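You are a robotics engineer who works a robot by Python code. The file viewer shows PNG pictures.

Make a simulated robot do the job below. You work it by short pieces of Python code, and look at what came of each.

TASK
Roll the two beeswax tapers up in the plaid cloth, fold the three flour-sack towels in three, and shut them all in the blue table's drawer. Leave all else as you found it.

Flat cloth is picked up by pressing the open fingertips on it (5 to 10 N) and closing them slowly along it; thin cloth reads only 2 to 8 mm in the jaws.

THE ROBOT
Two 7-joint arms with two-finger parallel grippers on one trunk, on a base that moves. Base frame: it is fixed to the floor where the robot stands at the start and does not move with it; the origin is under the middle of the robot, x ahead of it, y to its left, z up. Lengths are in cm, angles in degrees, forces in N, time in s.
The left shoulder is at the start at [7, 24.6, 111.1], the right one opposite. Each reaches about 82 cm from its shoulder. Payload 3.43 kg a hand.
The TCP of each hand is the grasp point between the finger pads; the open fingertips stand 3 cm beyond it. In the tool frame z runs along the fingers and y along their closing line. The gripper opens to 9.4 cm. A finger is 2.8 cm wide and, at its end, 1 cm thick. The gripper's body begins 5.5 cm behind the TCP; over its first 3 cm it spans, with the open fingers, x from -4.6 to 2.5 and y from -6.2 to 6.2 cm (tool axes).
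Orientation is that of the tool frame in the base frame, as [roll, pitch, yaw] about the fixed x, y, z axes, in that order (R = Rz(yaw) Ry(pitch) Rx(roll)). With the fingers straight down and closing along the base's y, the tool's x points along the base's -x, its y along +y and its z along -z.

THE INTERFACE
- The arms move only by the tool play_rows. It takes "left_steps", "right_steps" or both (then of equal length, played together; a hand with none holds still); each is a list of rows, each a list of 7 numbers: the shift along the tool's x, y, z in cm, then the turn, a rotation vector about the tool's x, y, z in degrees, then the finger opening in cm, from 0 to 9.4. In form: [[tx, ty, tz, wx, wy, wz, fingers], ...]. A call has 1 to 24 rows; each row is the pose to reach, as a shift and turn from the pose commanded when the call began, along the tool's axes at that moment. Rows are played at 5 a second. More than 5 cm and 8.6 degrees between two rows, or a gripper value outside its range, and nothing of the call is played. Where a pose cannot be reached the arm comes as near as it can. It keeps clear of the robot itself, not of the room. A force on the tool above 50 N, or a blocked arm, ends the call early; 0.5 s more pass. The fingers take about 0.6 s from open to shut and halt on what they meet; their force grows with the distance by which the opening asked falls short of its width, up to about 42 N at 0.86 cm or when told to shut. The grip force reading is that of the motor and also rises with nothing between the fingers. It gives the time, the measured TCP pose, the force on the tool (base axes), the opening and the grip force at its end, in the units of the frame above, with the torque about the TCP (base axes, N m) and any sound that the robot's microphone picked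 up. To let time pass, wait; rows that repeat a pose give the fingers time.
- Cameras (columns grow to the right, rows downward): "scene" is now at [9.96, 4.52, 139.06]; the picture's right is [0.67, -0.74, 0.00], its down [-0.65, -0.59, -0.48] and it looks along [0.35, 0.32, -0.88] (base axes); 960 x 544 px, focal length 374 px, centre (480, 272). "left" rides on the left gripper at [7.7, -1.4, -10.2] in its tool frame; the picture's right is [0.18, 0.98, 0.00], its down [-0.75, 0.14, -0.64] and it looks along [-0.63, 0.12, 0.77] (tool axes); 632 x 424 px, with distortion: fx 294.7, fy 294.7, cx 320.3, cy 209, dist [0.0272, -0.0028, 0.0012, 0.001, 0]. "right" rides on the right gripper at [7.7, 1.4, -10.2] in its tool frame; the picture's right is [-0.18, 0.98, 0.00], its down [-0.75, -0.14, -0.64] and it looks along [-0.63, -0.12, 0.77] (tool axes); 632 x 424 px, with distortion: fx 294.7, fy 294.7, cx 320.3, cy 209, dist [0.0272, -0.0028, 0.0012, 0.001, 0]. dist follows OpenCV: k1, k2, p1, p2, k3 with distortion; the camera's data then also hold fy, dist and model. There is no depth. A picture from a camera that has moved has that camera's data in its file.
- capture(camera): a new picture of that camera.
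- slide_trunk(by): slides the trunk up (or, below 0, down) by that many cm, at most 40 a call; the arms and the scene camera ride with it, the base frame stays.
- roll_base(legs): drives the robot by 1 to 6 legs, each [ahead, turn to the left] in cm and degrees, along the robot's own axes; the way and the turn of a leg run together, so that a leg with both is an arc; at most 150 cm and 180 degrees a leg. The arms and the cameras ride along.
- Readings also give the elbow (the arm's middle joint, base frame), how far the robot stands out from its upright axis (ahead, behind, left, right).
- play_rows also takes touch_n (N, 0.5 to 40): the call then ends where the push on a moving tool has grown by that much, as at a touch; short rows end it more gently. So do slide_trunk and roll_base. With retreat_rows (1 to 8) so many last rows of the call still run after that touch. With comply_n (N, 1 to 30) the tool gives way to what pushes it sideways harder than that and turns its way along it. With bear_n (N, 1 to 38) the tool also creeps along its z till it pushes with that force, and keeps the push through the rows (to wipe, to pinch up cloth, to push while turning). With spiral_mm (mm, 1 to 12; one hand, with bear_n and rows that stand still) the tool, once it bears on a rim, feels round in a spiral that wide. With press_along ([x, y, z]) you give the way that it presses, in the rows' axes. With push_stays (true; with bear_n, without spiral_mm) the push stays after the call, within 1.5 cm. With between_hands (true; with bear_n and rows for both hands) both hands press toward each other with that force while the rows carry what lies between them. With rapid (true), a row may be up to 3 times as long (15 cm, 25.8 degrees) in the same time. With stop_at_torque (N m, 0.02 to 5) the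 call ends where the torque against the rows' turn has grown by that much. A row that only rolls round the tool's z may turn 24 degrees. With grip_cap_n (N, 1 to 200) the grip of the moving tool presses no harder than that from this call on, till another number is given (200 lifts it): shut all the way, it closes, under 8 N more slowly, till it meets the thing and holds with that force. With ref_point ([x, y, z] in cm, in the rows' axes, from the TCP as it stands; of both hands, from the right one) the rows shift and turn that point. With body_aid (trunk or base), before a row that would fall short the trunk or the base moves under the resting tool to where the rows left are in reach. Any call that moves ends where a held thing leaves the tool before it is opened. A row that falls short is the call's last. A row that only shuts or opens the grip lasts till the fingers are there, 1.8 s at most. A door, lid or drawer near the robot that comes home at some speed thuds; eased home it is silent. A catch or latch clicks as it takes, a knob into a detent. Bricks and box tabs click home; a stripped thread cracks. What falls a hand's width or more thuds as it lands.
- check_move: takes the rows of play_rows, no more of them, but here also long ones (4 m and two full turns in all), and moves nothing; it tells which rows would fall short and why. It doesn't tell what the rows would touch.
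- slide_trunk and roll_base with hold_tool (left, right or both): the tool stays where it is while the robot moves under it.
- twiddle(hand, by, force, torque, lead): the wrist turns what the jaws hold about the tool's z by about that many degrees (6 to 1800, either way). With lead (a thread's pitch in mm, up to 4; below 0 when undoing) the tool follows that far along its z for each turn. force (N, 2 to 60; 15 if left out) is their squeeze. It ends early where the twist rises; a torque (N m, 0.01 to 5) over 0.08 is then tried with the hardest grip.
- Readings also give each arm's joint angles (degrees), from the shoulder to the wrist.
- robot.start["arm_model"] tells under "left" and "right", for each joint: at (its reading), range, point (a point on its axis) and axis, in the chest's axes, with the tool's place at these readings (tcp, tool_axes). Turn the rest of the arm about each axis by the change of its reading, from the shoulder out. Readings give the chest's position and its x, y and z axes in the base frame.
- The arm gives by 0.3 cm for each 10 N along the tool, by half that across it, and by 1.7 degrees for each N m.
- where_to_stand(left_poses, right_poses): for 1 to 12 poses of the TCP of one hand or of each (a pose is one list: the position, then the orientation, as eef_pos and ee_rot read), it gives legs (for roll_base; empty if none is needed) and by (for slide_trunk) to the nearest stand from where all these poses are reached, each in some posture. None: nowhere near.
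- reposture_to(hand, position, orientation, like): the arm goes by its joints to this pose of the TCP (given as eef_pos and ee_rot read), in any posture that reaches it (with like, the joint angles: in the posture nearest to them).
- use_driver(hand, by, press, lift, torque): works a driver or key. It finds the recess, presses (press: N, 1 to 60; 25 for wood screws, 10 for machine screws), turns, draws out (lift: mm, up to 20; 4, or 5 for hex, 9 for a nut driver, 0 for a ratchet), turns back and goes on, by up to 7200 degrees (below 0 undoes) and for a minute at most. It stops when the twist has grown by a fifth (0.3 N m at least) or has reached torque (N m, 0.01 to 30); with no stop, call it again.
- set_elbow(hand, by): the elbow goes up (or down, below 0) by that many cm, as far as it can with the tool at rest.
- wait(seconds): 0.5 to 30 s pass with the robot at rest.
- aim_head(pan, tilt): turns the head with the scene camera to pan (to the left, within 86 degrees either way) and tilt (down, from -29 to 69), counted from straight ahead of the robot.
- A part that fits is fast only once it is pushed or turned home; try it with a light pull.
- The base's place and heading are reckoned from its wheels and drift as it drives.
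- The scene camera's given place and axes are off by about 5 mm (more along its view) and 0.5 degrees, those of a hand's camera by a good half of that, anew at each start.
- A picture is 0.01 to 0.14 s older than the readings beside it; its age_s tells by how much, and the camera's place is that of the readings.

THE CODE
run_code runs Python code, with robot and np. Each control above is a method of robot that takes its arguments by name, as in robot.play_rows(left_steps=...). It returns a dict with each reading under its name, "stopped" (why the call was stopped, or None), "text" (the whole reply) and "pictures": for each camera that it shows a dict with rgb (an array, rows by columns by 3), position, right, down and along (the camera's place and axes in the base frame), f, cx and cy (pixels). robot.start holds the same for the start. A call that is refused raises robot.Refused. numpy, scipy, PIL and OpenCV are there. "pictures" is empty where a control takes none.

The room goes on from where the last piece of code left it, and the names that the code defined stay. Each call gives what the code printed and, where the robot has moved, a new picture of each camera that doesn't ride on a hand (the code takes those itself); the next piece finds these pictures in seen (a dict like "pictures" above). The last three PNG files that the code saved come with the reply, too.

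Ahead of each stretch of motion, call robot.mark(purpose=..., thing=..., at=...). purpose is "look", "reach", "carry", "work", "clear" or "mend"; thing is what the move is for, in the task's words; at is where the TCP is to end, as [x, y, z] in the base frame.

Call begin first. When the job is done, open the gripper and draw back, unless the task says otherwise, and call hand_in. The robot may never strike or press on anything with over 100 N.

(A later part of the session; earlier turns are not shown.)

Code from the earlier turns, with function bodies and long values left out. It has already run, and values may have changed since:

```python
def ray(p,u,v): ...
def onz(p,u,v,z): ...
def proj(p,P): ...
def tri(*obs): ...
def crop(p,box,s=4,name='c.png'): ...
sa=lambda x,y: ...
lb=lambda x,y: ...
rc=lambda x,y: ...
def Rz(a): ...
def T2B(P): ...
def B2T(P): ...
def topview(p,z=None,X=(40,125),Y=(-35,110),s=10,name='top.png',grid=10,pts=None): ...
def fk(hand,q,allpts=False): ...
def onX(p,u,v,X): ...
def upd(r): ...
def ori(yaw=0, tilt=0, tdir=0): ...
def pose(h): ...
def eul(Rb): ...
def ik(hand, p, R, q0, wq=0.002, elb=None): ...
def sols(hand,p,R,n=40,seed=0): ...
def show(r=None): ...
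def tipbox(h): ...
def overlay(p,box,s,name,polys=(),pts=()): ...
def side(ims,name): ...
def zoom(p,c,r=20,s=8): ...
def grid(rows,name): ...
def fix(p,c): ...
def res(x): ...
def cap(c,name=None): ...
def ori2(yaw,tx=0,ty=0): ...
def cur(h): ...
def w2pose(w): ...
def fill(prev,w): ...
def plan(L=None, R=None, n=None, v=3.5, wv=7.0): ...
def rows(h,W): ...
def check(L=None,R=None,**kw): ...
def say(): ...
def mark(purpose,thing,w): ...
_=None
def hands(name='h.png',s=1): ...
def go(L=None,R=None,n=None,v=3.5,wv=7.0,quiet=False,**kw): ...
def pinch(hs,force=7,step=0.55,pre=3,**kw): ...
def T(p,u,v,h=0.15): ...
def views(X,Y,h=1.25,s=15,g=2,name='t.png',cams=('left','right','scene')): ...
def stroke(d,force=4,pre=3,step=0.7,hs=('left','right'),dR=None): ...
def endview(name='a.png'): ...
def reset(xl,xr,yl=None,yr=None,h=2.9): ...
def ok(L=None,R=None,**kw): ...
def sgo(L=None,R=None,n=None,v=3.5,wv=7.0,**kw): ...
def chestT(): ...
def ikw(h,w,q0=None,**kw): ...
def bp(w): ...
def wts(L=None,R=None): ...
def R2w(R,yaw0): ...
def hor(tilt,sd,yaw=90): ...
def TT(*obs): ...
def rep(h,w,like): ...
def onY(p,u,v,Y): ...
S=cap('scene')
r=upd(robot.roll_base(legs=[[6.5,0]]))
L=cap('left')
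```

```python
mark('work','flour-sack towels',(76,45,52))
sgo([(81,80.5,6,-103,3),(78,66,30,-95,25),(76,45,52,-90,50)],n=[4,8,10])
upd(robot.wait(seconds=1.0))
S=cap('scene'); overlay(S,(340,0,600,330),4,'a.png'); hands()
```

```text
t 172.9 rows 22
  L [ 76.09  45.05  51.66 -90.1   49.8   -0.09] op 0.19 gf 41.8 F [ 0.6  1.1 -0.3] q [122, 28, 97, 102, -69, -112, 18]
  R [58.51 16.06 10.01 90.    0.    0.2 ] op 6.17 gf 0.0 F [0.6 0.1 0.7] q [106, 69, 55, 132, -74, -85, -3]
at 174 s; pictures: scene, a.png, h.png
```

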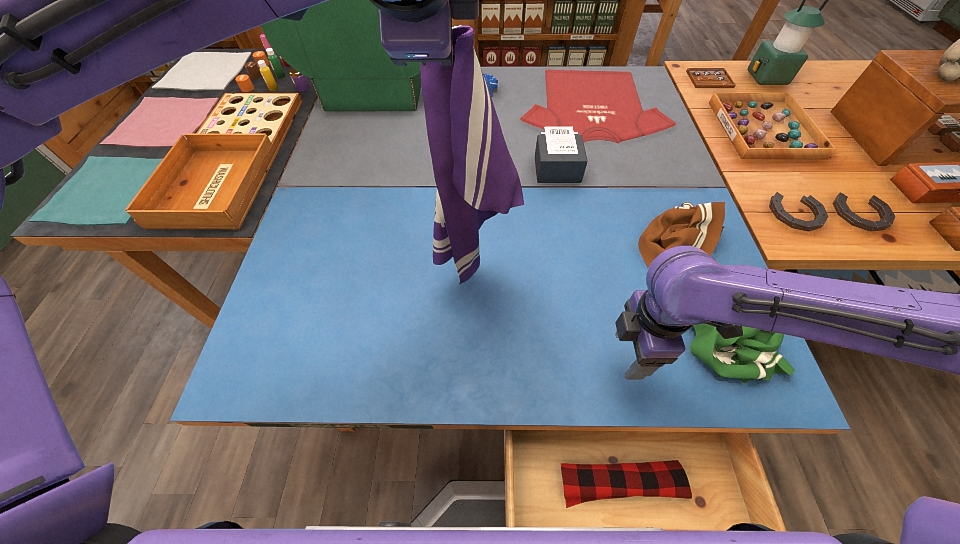

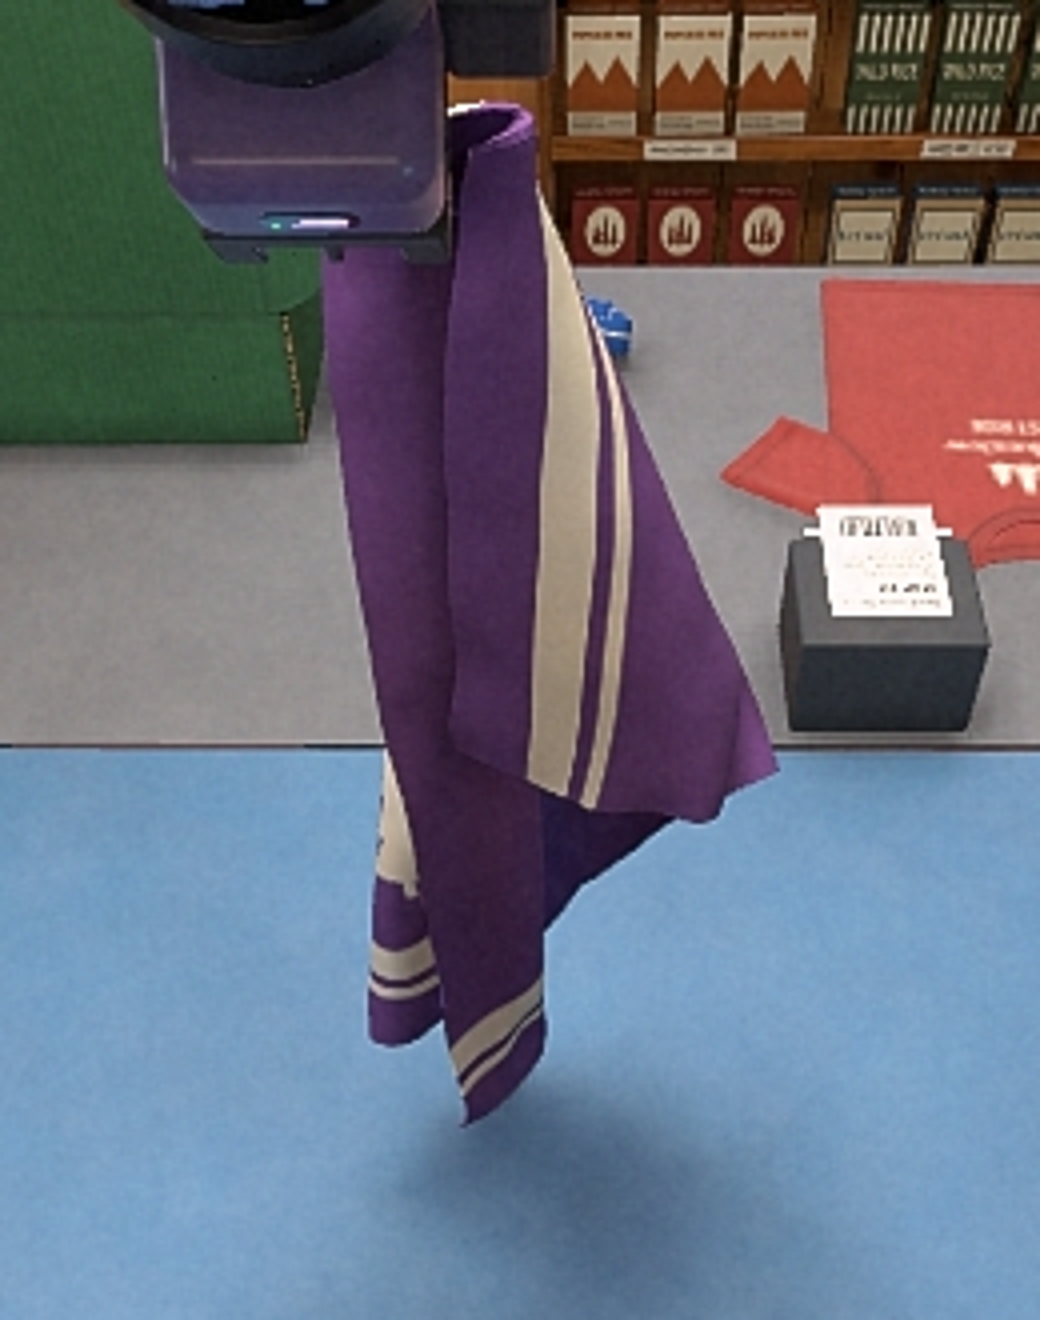

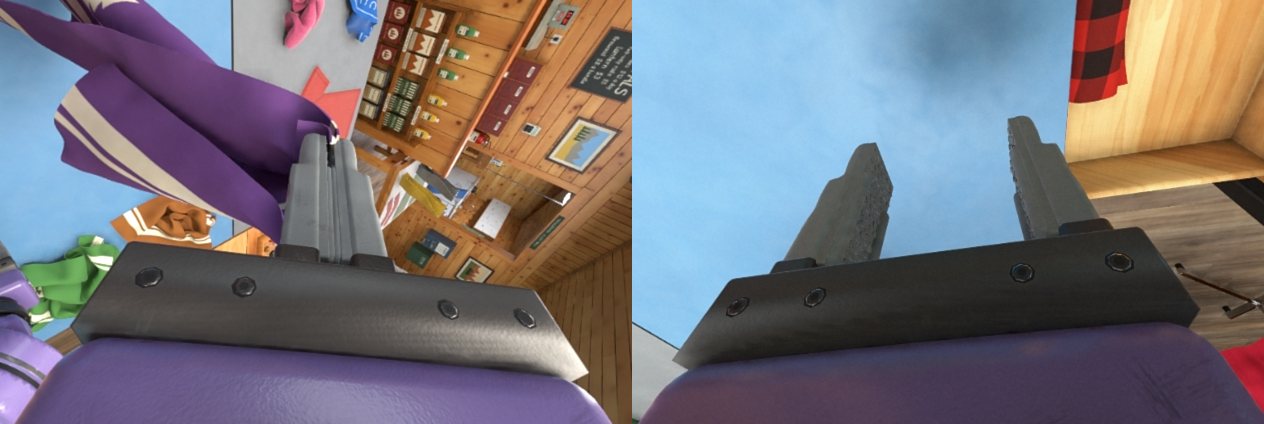

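```python
L=cap('left'); overlay(L,(0,0,340,250),4,'l.png')
for a,b in [((452.6,186.5),(88,70)),((471.5,194.3),(75,87)),((488.5,201.5),(55,115)),((518,205.5),(61,158))]: print(TT((S,*a),(L,*b)))
print(onX(S,456,281,74))
```

```text
(array([71.87, 44.2 , 35.22]), array([0.1, 0.1]))
(array([71.54, 42.15, 33.7 ]), array([0.43, 0.43]))
(array([70.05, 40.08, 33.57]), array([0.72, 0.72]))
(array([69.56, 36.29, 33.07]), array([0.95, 0.95]))
[74.   45.42 89.16]
at 178 s; pictures: l.png
```

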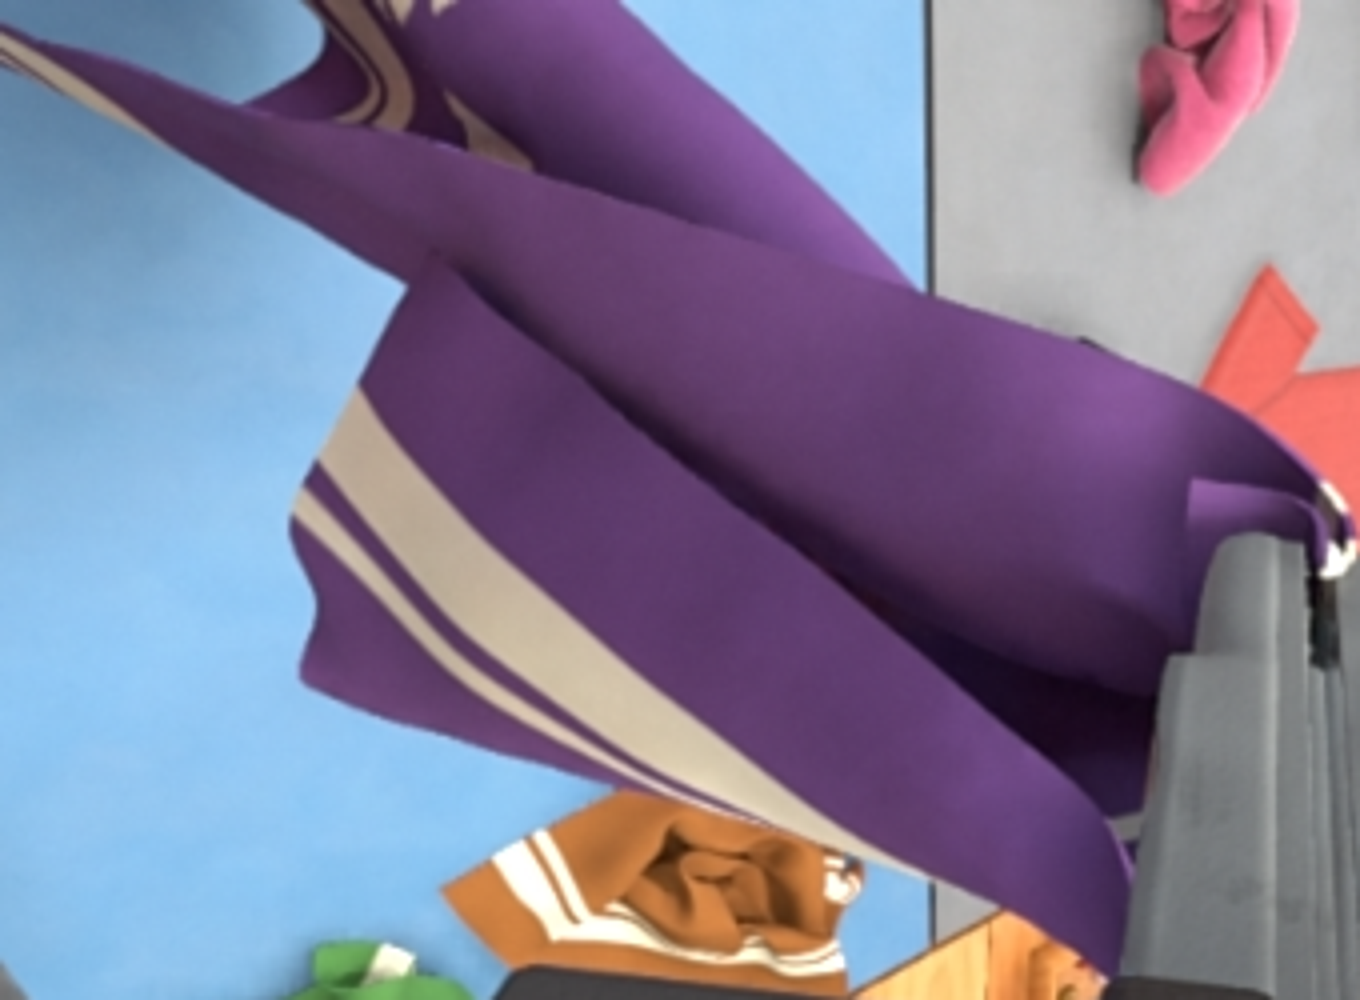

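```python
S=cap('scene');L=cap('left')
side([overlay(S,(400,10,560,300),4,None),overlay(L,(0,0,340,250),3,None)],'a.png')
```

```text
at 178 s; pictures: a.png
```

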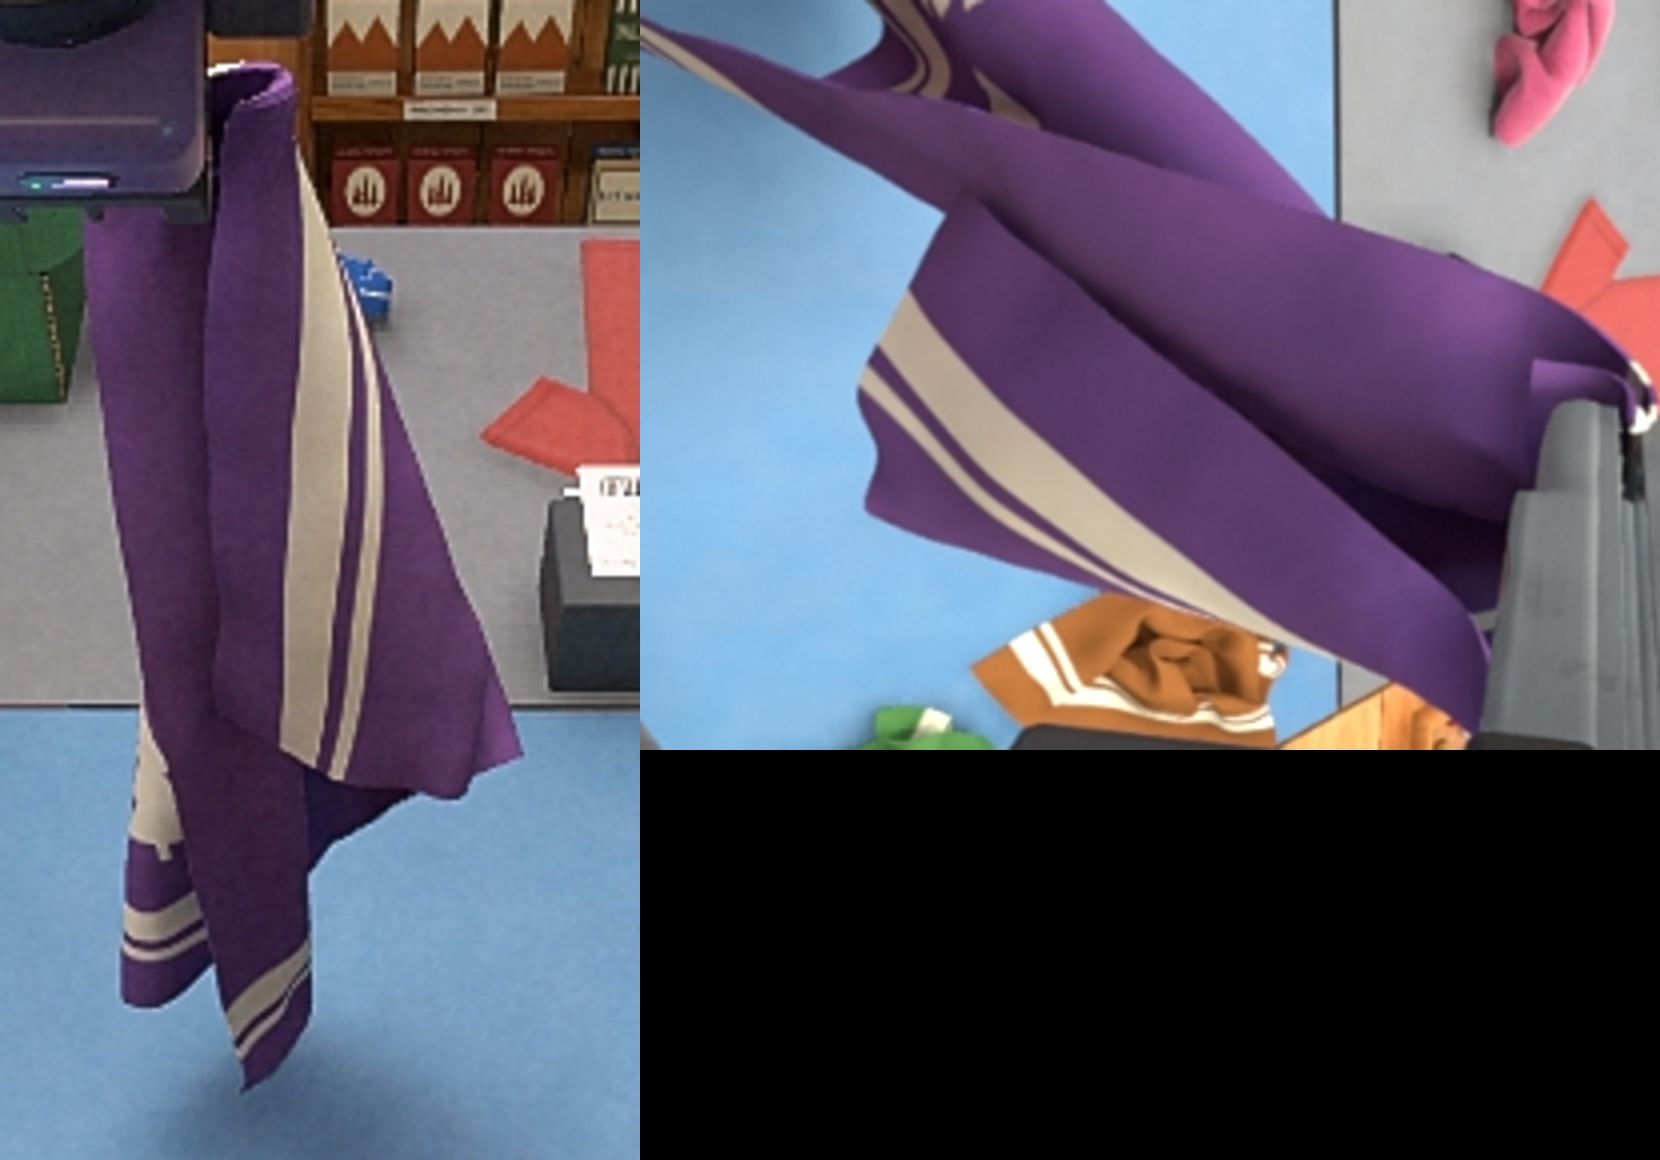

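```python
for a,b in [((453.6,187.8),(108.2,63.2)),((470.6,196.9),(89.9,96.5)),((486.4,204.9),(73.5,129)),((515.4,209),(75.5,169))]: print(TT((S,*a),(L,*b)))
print(onX(S,461,282,72), onX(S,436,261,80))
```

```text
(array([73.59, 44.13, 33.55]), array([0.27, 0.27]))
(array([71.99, 41.81, 33.29]), array([0.18, 0.18]))
(array([70.34, 39.67, 33.4 ]), array([0.16, 0.16]))
(array([69.73, 35.96, 33.02]), array([0.09, 0.09]))
[72.   44.26 91.84] [80.   49.9  87.54]
at 178 s; pictures: none, as the robot has not moved
```

```python
mark('work','flour-sack towels',(62,42,21))
sgo([(90,42,44,-90,50),(86,42,36,-88,42),(74,42,27,-82,22),(62,42,21,-75,3)],n=[7,4,6,6])
S=cap('scene'); overlay(S,(360,170,600,400),4,'a.png'); hands()
```

```text
t 183.2 rows 23
  L [ 61.9   42.07  21.05 -75.09   3.03   0.29] op 0.19 gf 42.4 F [ 0.2 -0.8 -0.3] q [101, 26, 83, 113, -53, -102, 42]
  R [58.49 16.02 10.02 90.    0.1   0.2 ] op 6.17 gf 0.1 F [ 0.3 -0.1  0.6] q [106, 69, 55, 132, -74, -85, -3]
at 184 s; pictures: scene, a.png, h.png
```

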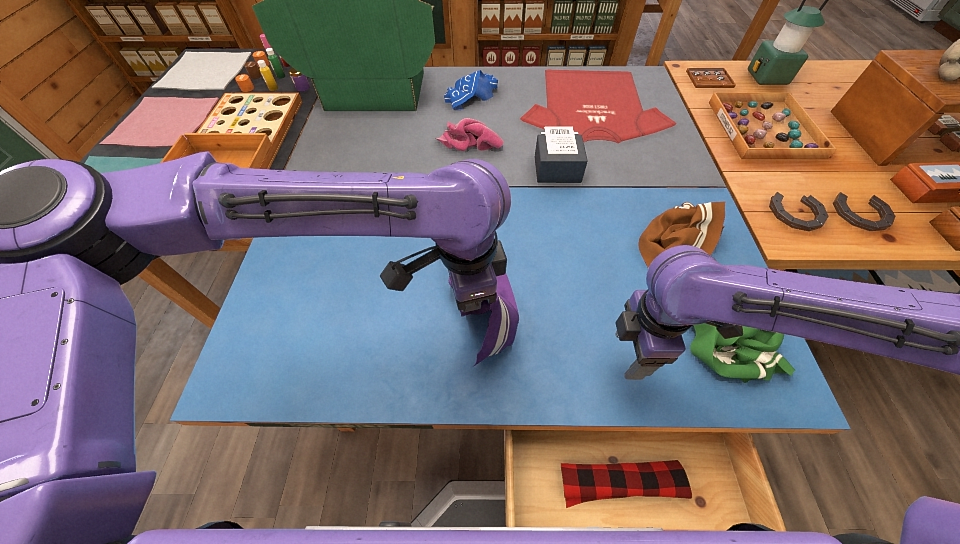

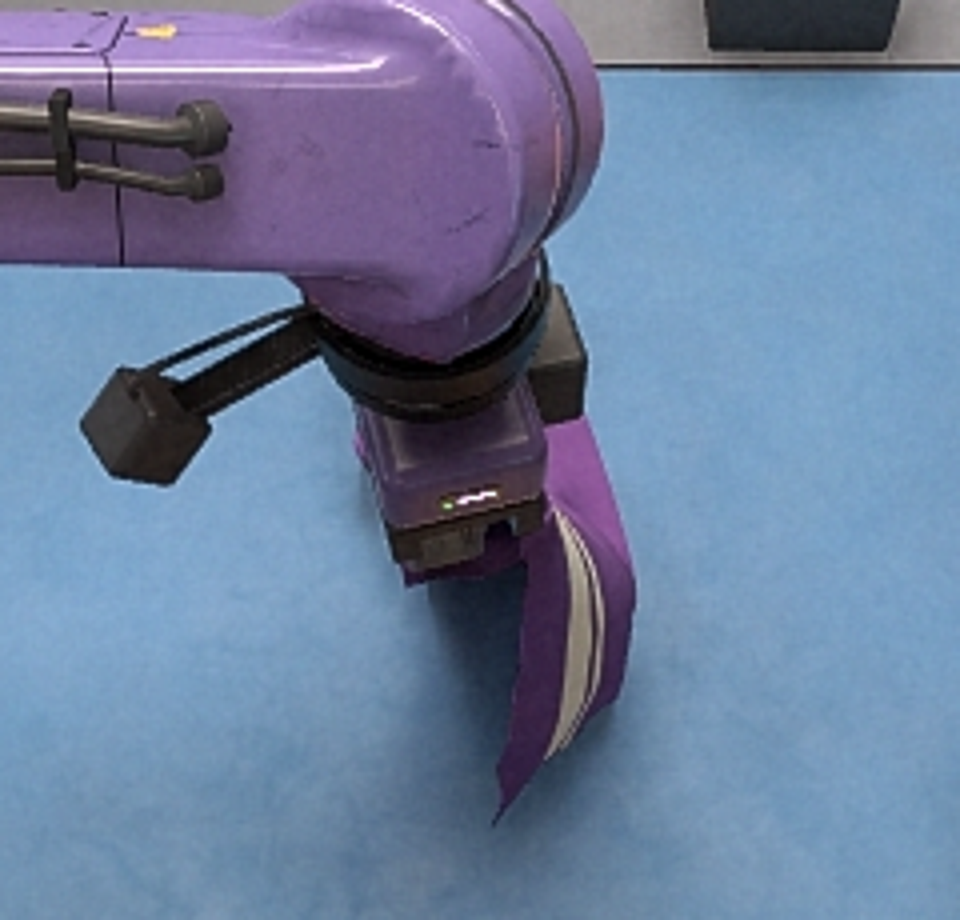

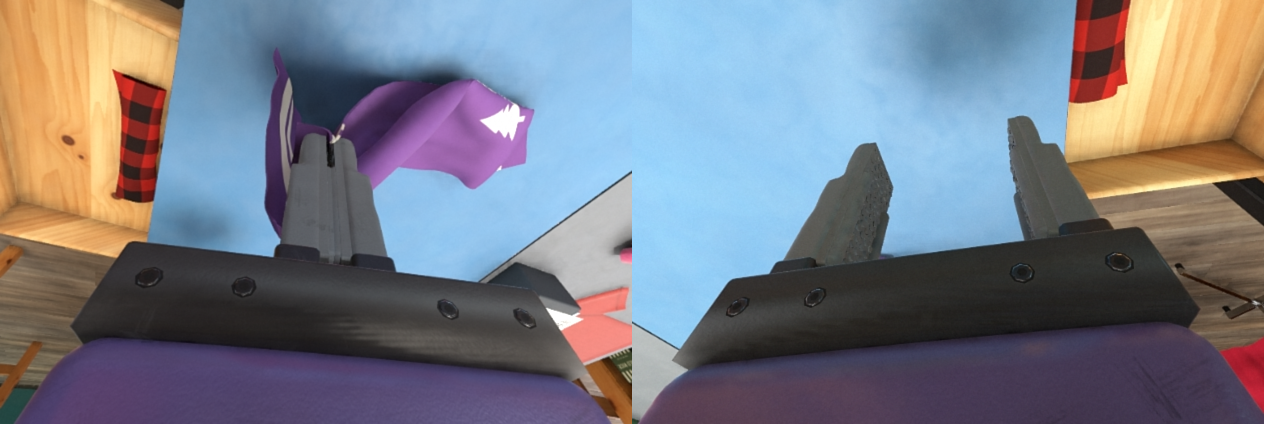

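```python
S=cap('scene');L=cap('left')
side([overlay(S,(430,260,550,400),5,None),overlay(L,(220,20,560,260),3,None)],'a.png')
```

```text
at 185 s; pictures: a.png
```

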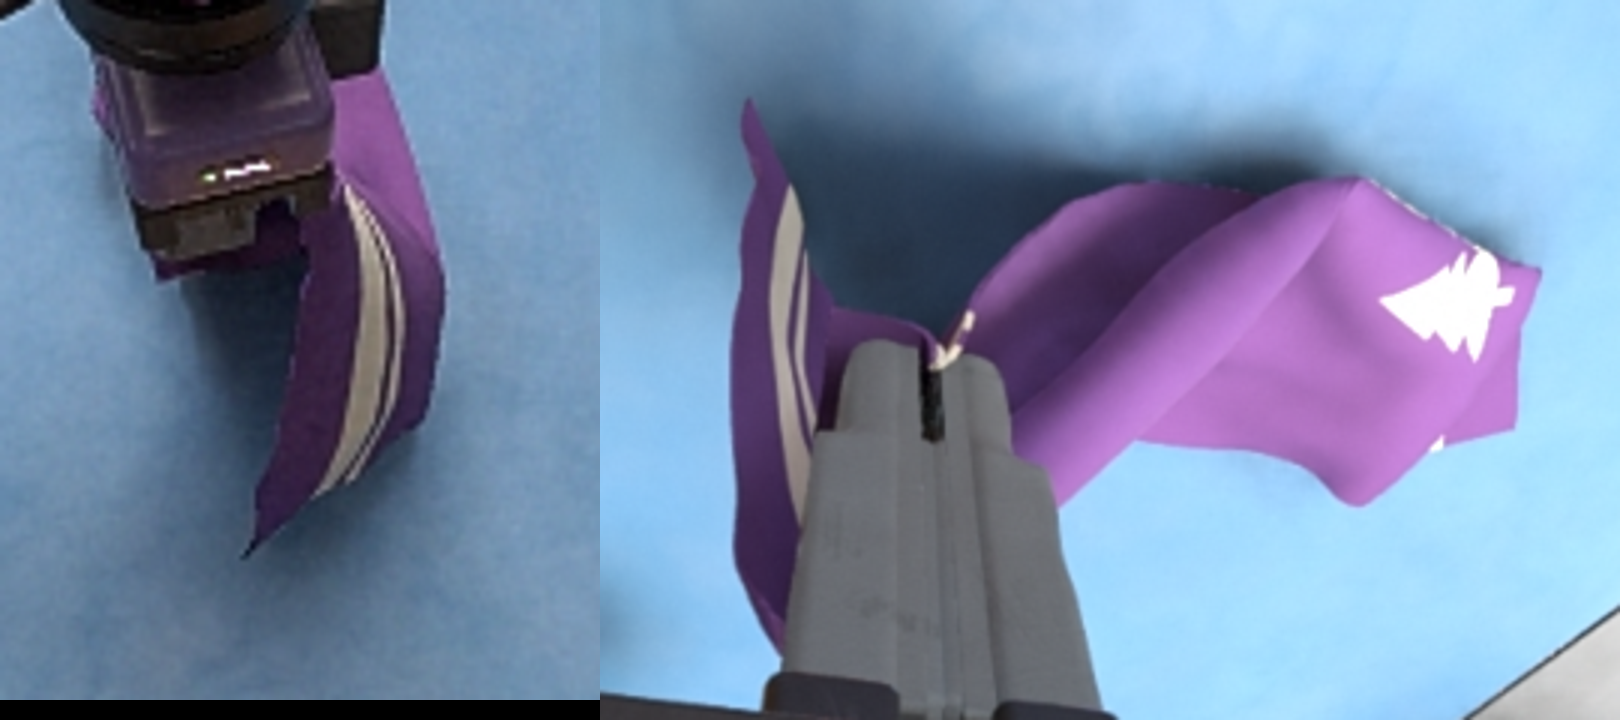

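```python
print(TT((S,479,371.5),(L,269.5,52.5)))
mark('work','flour-sack towels',(59,65,1.5))
sgo([(61.5,48,17.8,-78,2),(60,58,9,-85,0),(59,65,1.5,-90,0)],n=[5,6,6])
S=cap('scene'); views((50,100),(30,75),h=0.3,s=16,g=5,cams=('scene',)); hands()
```

```text
(array([58.11, 40.84,  3.46]), array([0.05, 0.05]))
 t 188.9 rows 17
  L [ 58.94  64.89   1.43 -89.9   -0.2   -0.  ] op 0.19 gf 41.9 F [ 0.4 -0.3  0.4] q [75, 67, 73, 123, -89, -81, -6]
  R [58.5  16.02 10.01 90.    0.1   0.2 ] op 6.17 gf 0.1 F [ 0.1 -0.4  0.2] q [106, 69, 55, 132, -74, -85, -3]
at 189 s; pictures: scene, t.png, h.png
```

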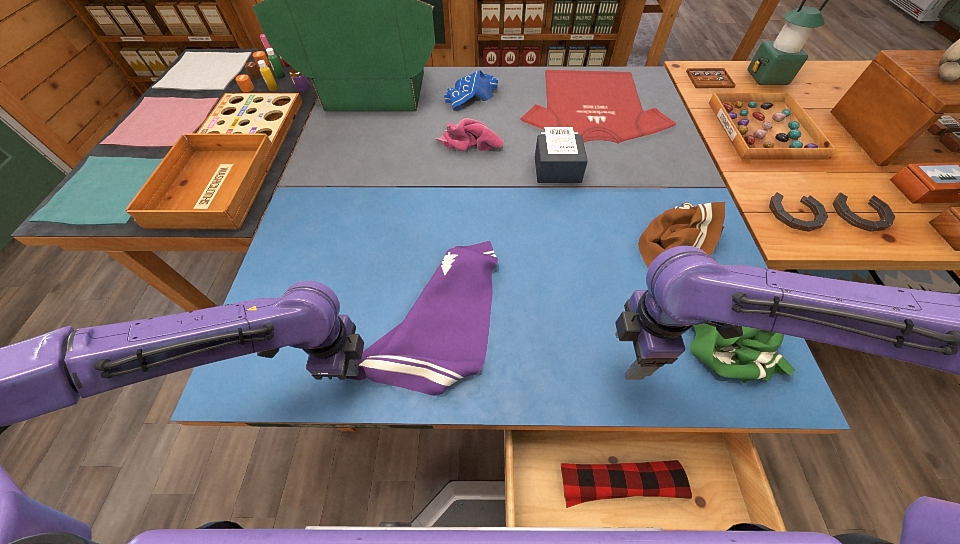

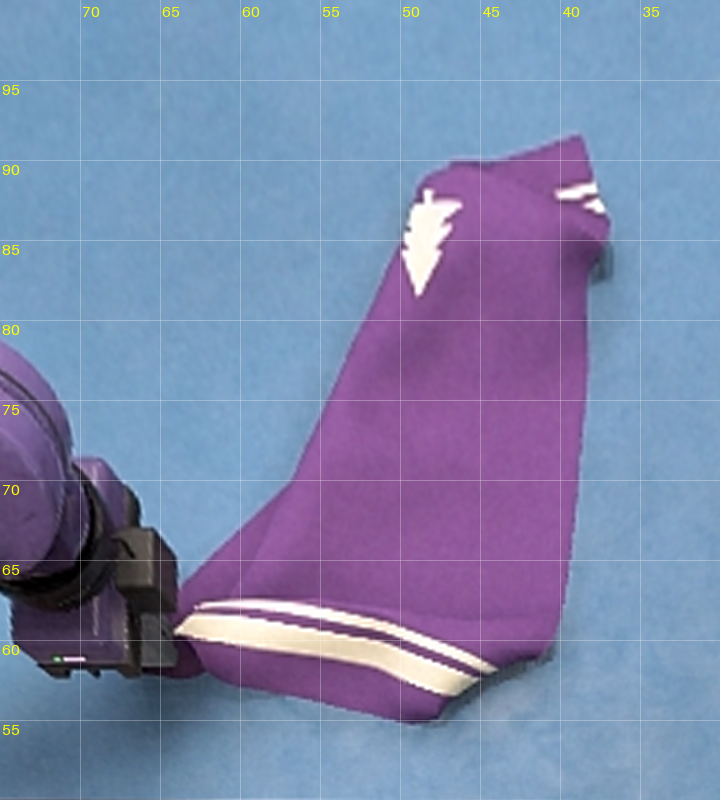

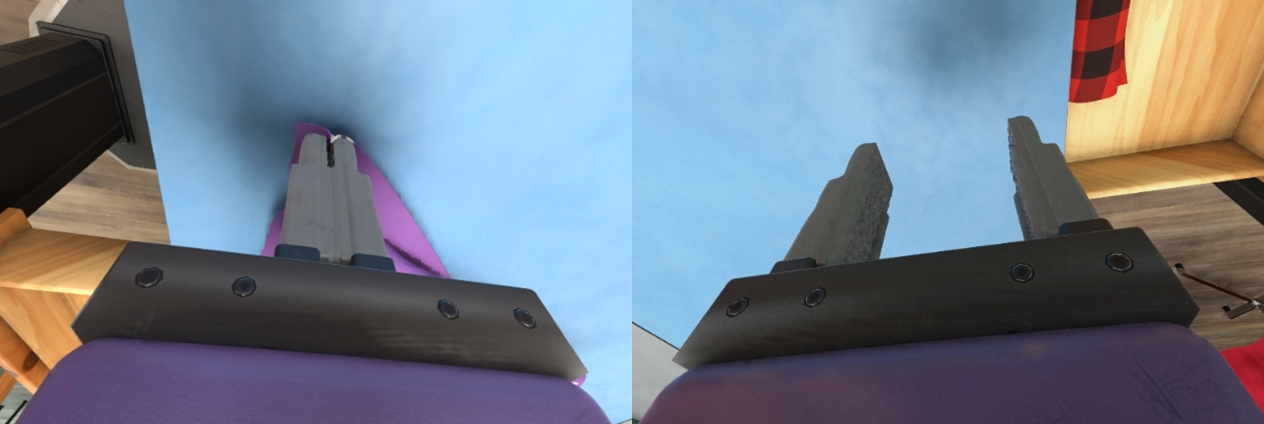

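```python
mark('mend','flour-sack towels',(60,53,16))
sgo([(60,55,13,-85),(61,44,21.5,-75)],n=[5,5],quiet=True)
upd(robot.wait(seconds=1.0))
S=cap('scene');L=cap('left')
side([overlay(S,(410,260,530,400),5,None),overlay(L,(220,0,560,260),3,None)],'a.png')
```

```text
at 193 s; pictures: scene, a.png
```

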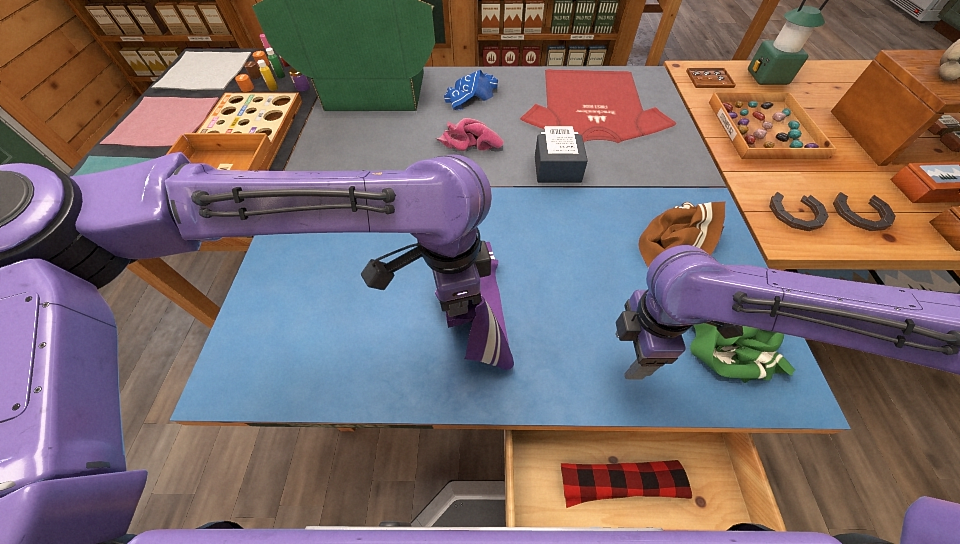

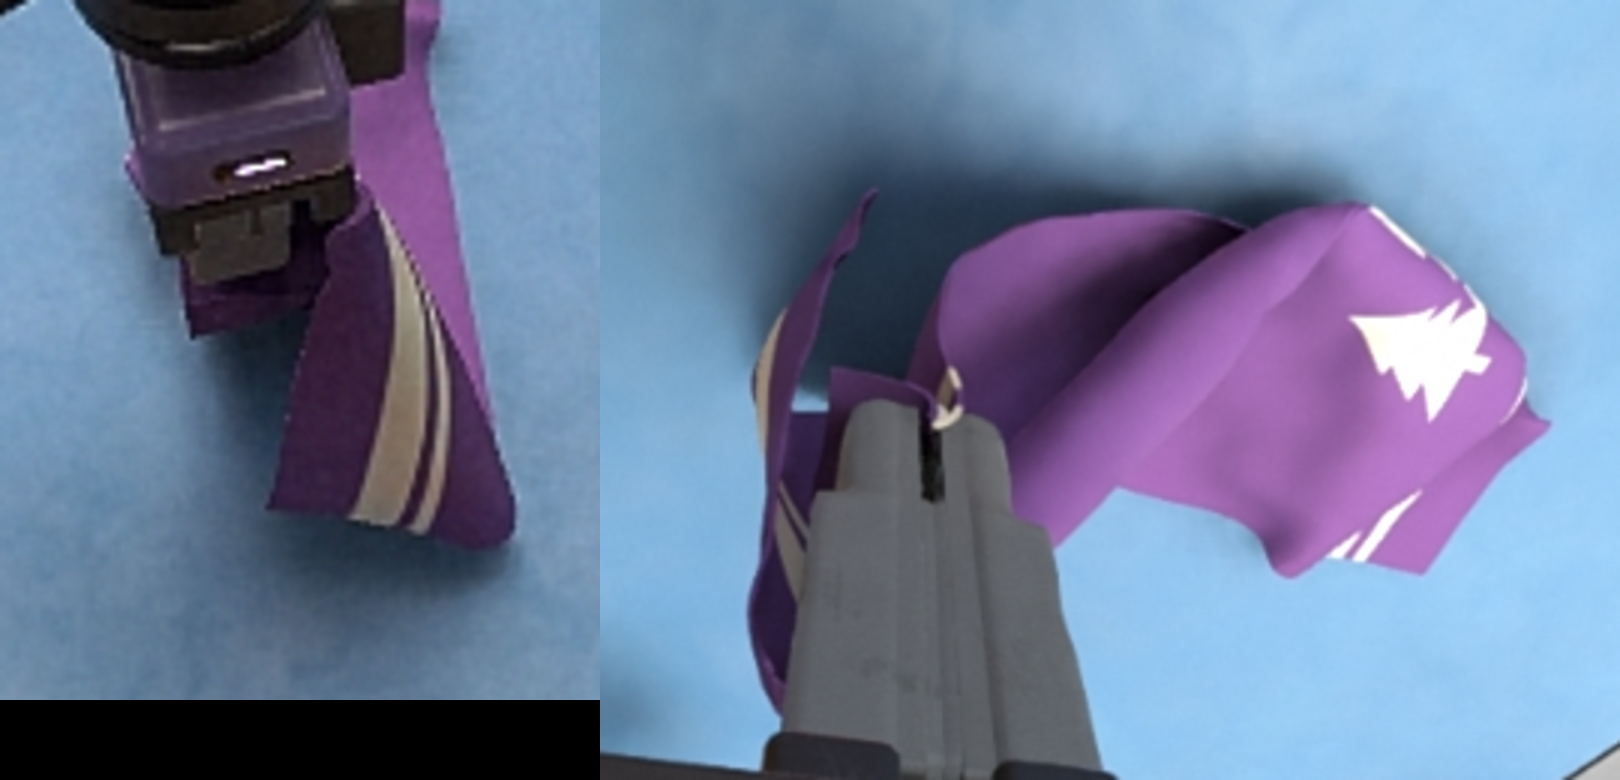

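```python
sgo([(56,44,20.5,-15,-5,0)],n=[10],quiet=True)
upd(robot.wait(seconds=1.0))
S=cap('scene');L=cap('left')
side([overlay(S,(410,290,530,430),5,None),overlay(L,(150,0,490,260),3,None)],'a.png'); hands()
```

```text
at 198 s; pictures: scene, a.png, h.png
```

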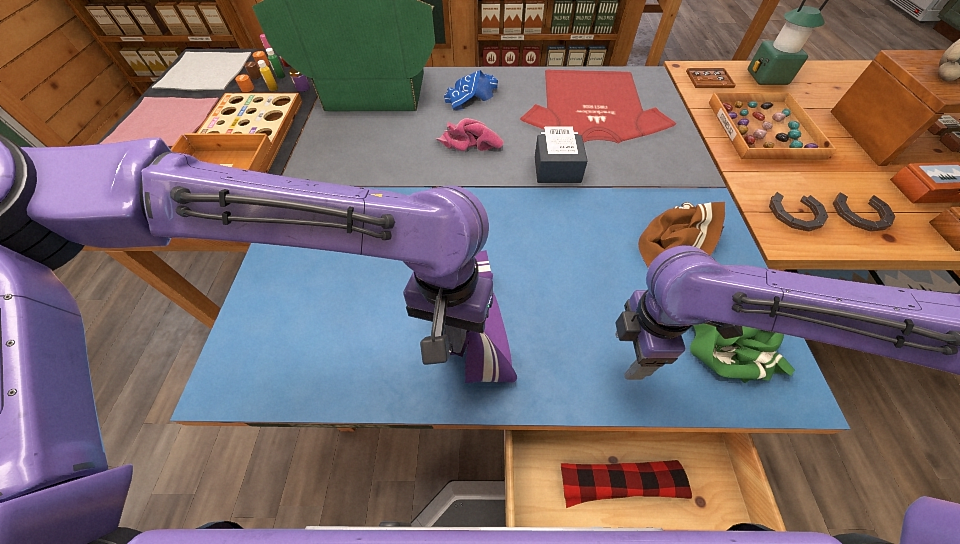

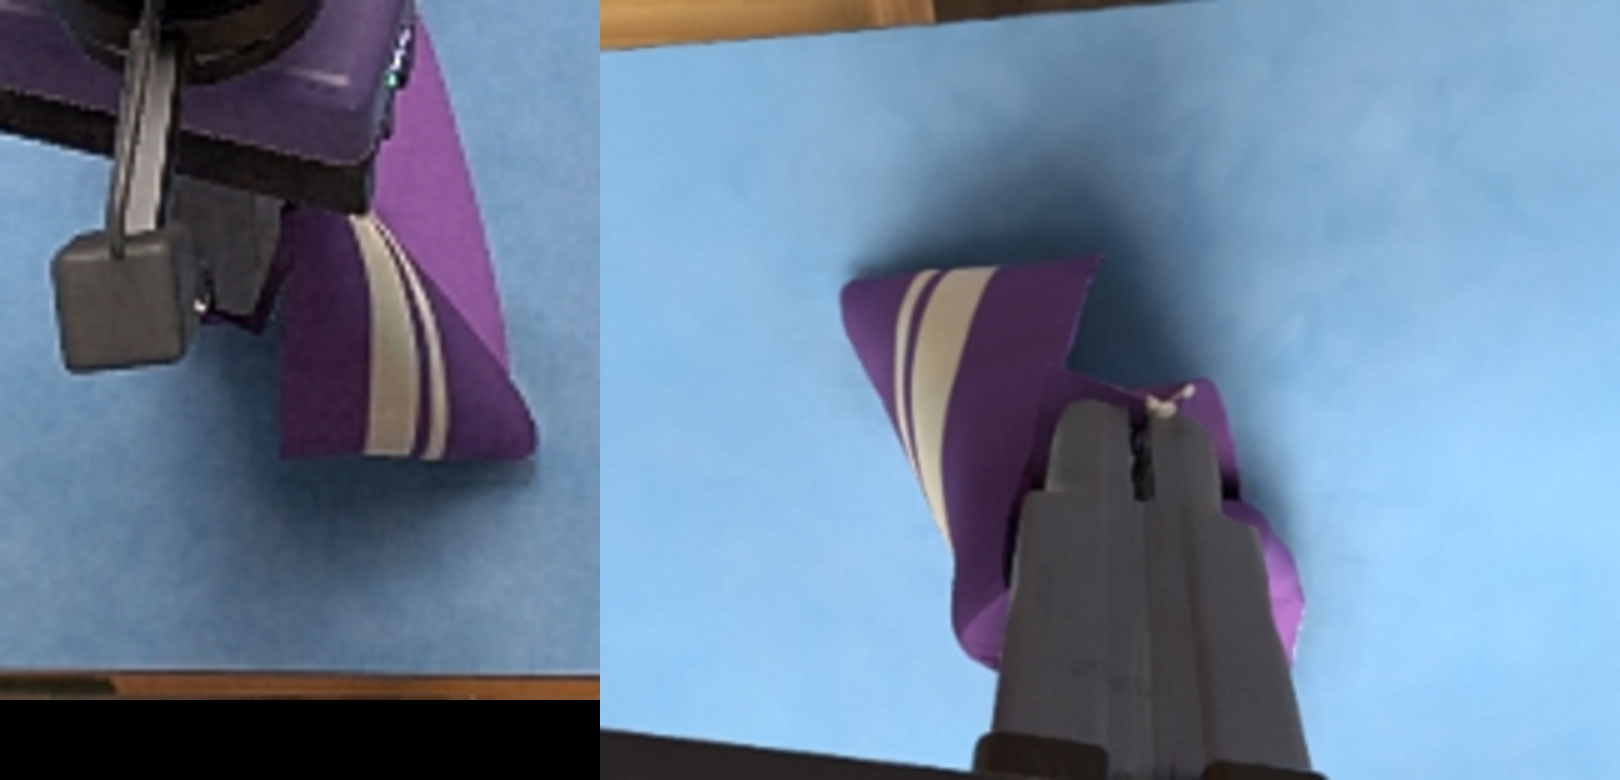

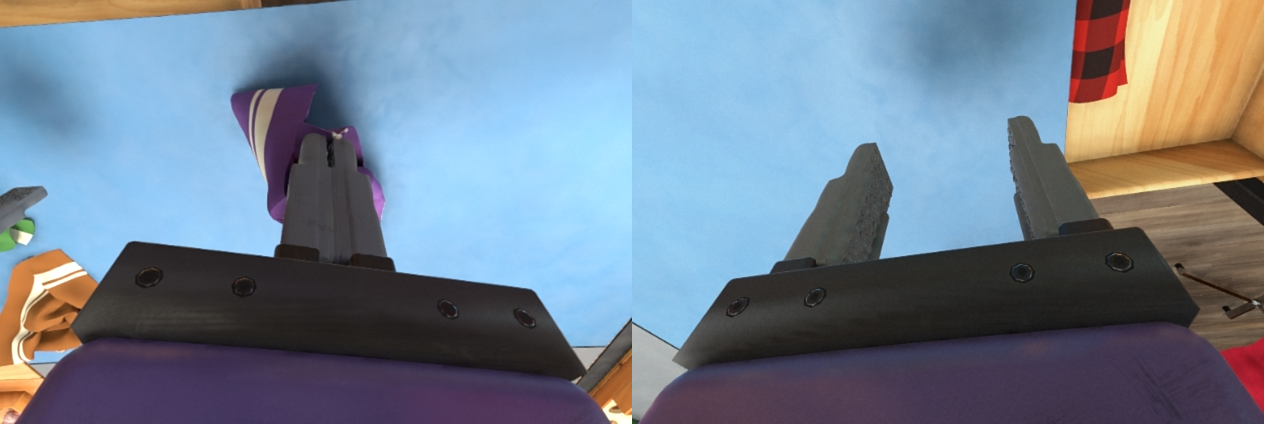

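```python
mark('work','flour-sack towels',(75,49,3))
sgo([(58.5,44,16.8,-35,0,0),(66,46,12,-65,0,0),(75,49,3,-90,0,0)],n=[4,5,6])
views((48,92),(24,64),h=0.3,s=20,g=5,cams=('scene',)); hands()
```

```text
t 201.5 rows 15
  L [ 74.98  49.01   3.07 -89.6    0.3   -0.1 ] op 0.19 gf 41.9 F [-0.2 -0.  -0.3] q [79, 25, 79, 80, -73, -87, -7]
  R [58.49 16.01 10.01 90.    0.1   0.2 ] op 6.17 gf 0.1 F [ 0.1  0.9 -0.5] q [106, 69, 55, 132, -74, -85, -3]
at 202 s; pictures: scene, t.png, h.png
```

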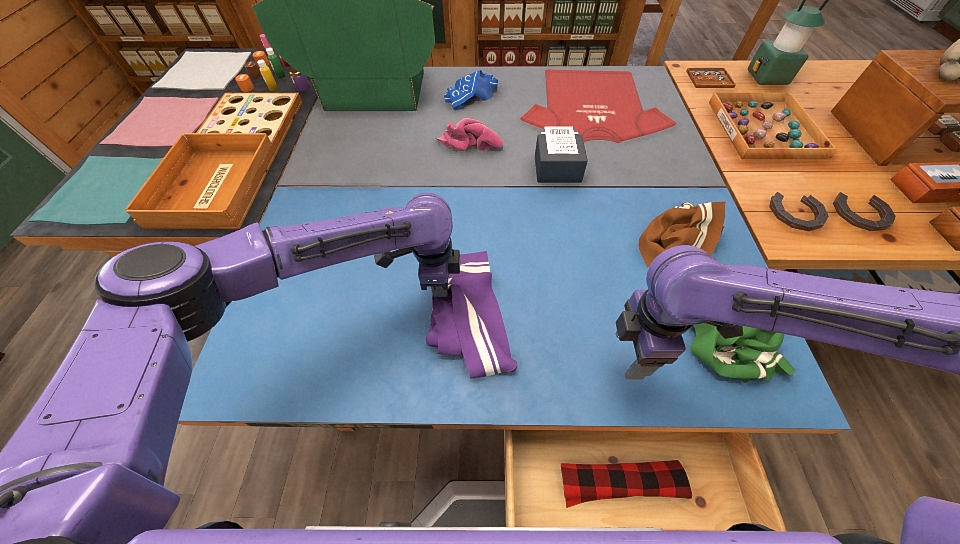

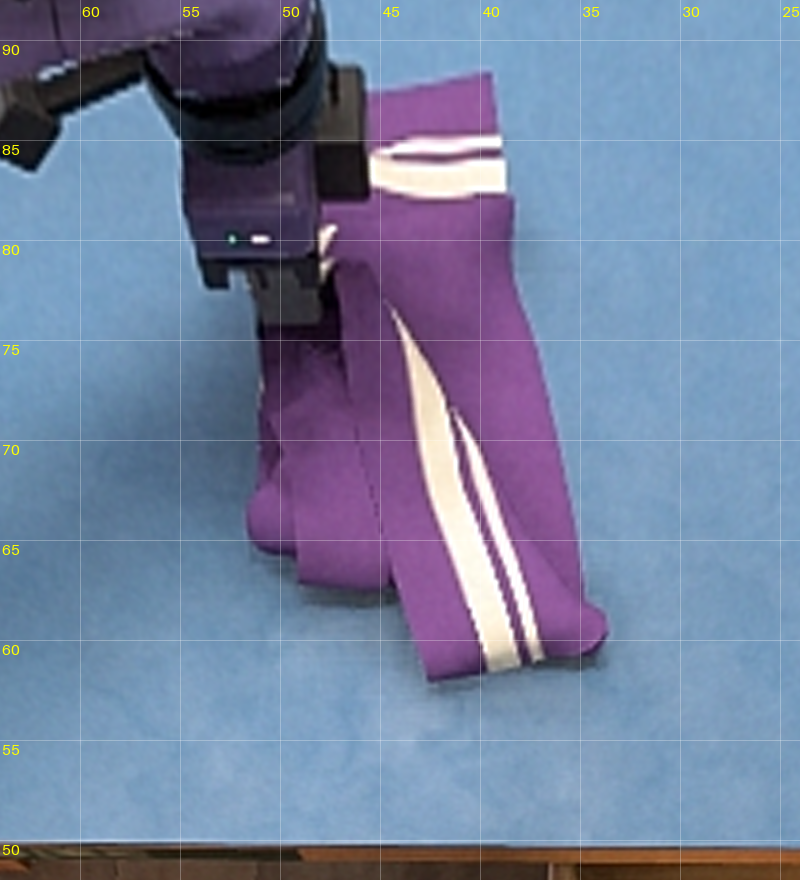

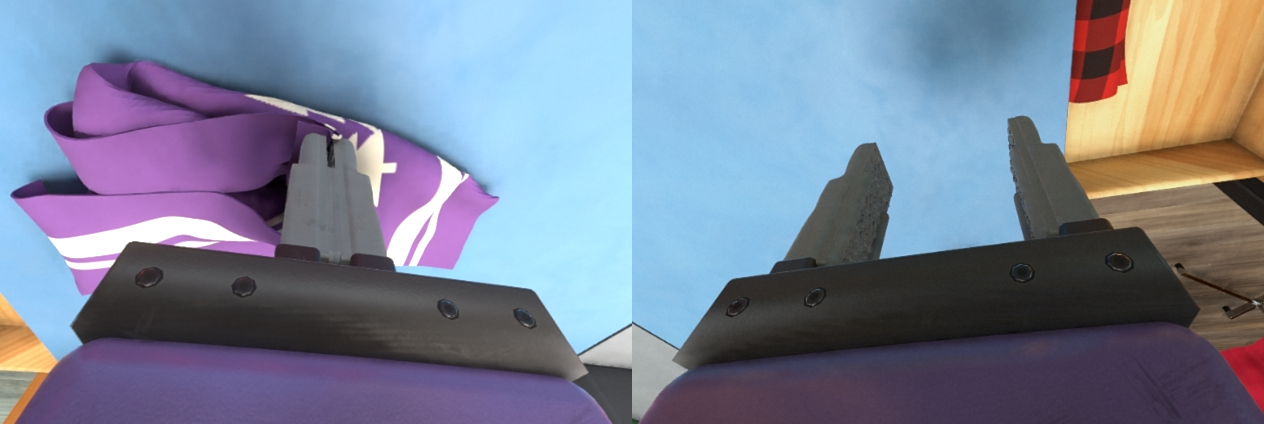

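```python
L=cap('left');S=cap('scene')
side([overlay(L,(0,140,130,300),6,None),overlay(S,(450,345,530,390),10,None)],'a.png')
for uv in [(12,195),(42,181),(60,195),(90,190)]: print(T(L,*uv,0.2),T(L,*uv,1.2))
```

```text
[55.49 40.37  0.2 ] [56.6  41.36  1.2 ]
[57.84 41.98  0.2 ] [58.81 42.87  1.2 ]
[58.54 40.95  0.2 ] [59.46 41.9   1.2 ]
[60.6  41.76  0.2 ] [61.39 42.67  1.2 ]
at 202 s; pictures: a.png
```

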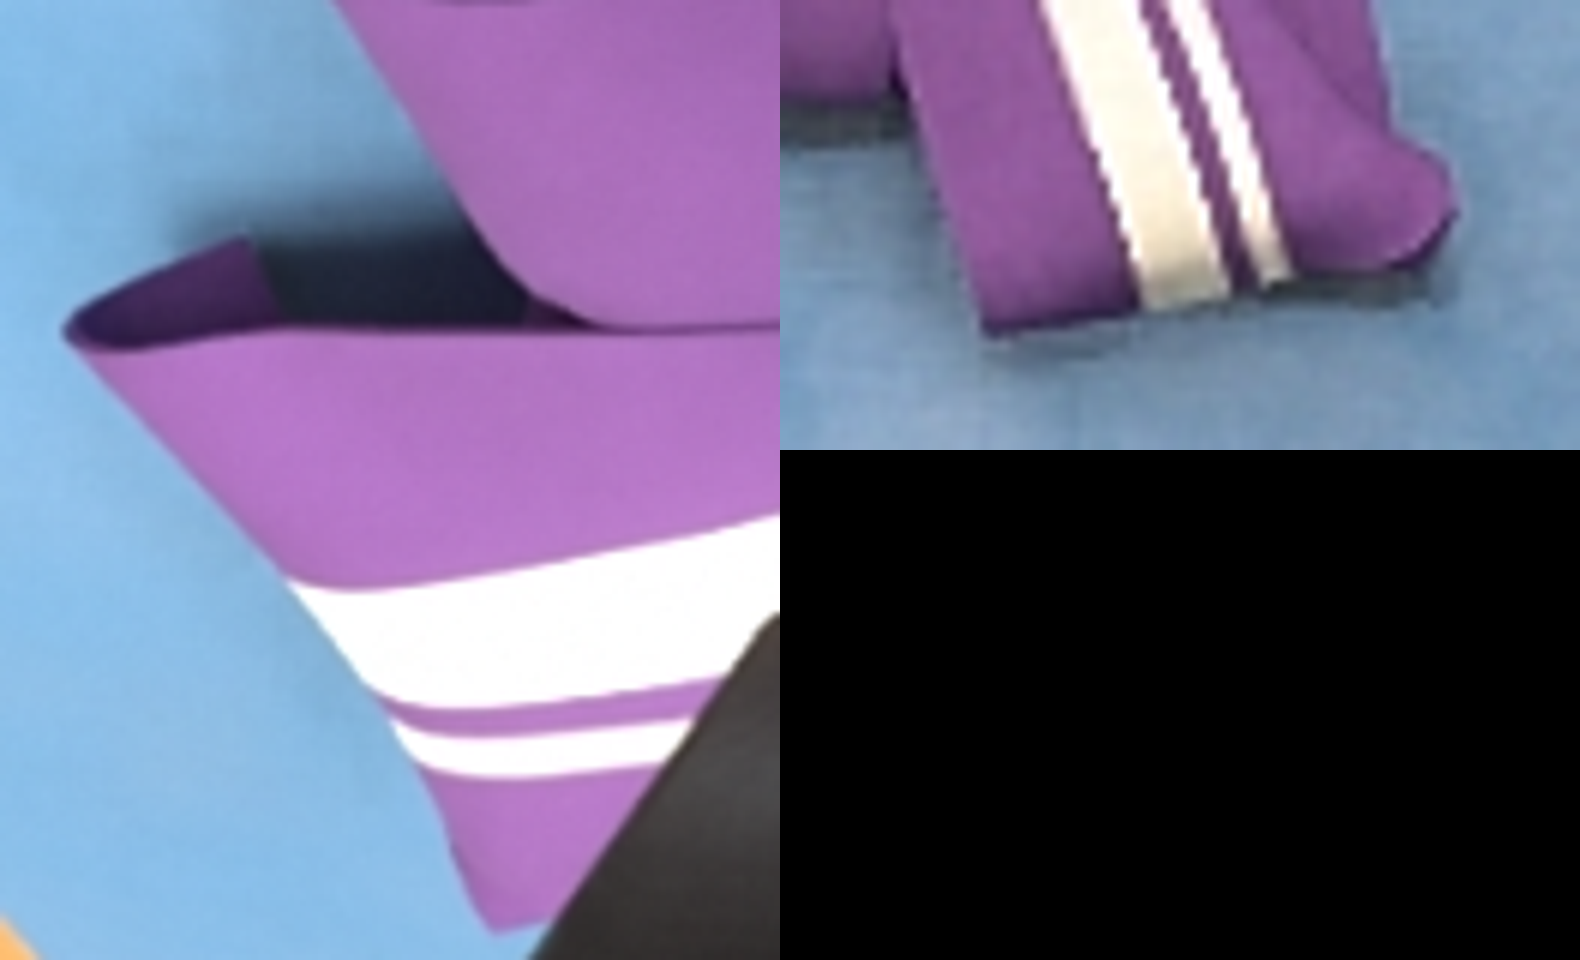

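```python
sgo([(80.5,51,3.5,-135,8,0)],[(57,30,9,45,0,0,4)],n=[9])
views((48,92),(24,64),h=0.3,s=20,g=5,cams=('scene',)); hands()
```

```text
t 204.0 rows 9
  L [  80.5    51.01    3.54 -135.47    7.91   -0.19] op 0.19 gf 41.6 F [-0.5 -0.5  0. ] q [77, 25, 83, 75, -81, -83, -58]
  R [56.95 30.05  8.98 45.1  -0.    0.  ] op 3.97 gf 0.1 F [ 0.3  0.2 -0.1] q [104, 37, 58, 127, -73, -76, 64]
at 204 s; pictures: scene, t.png, h.png
```

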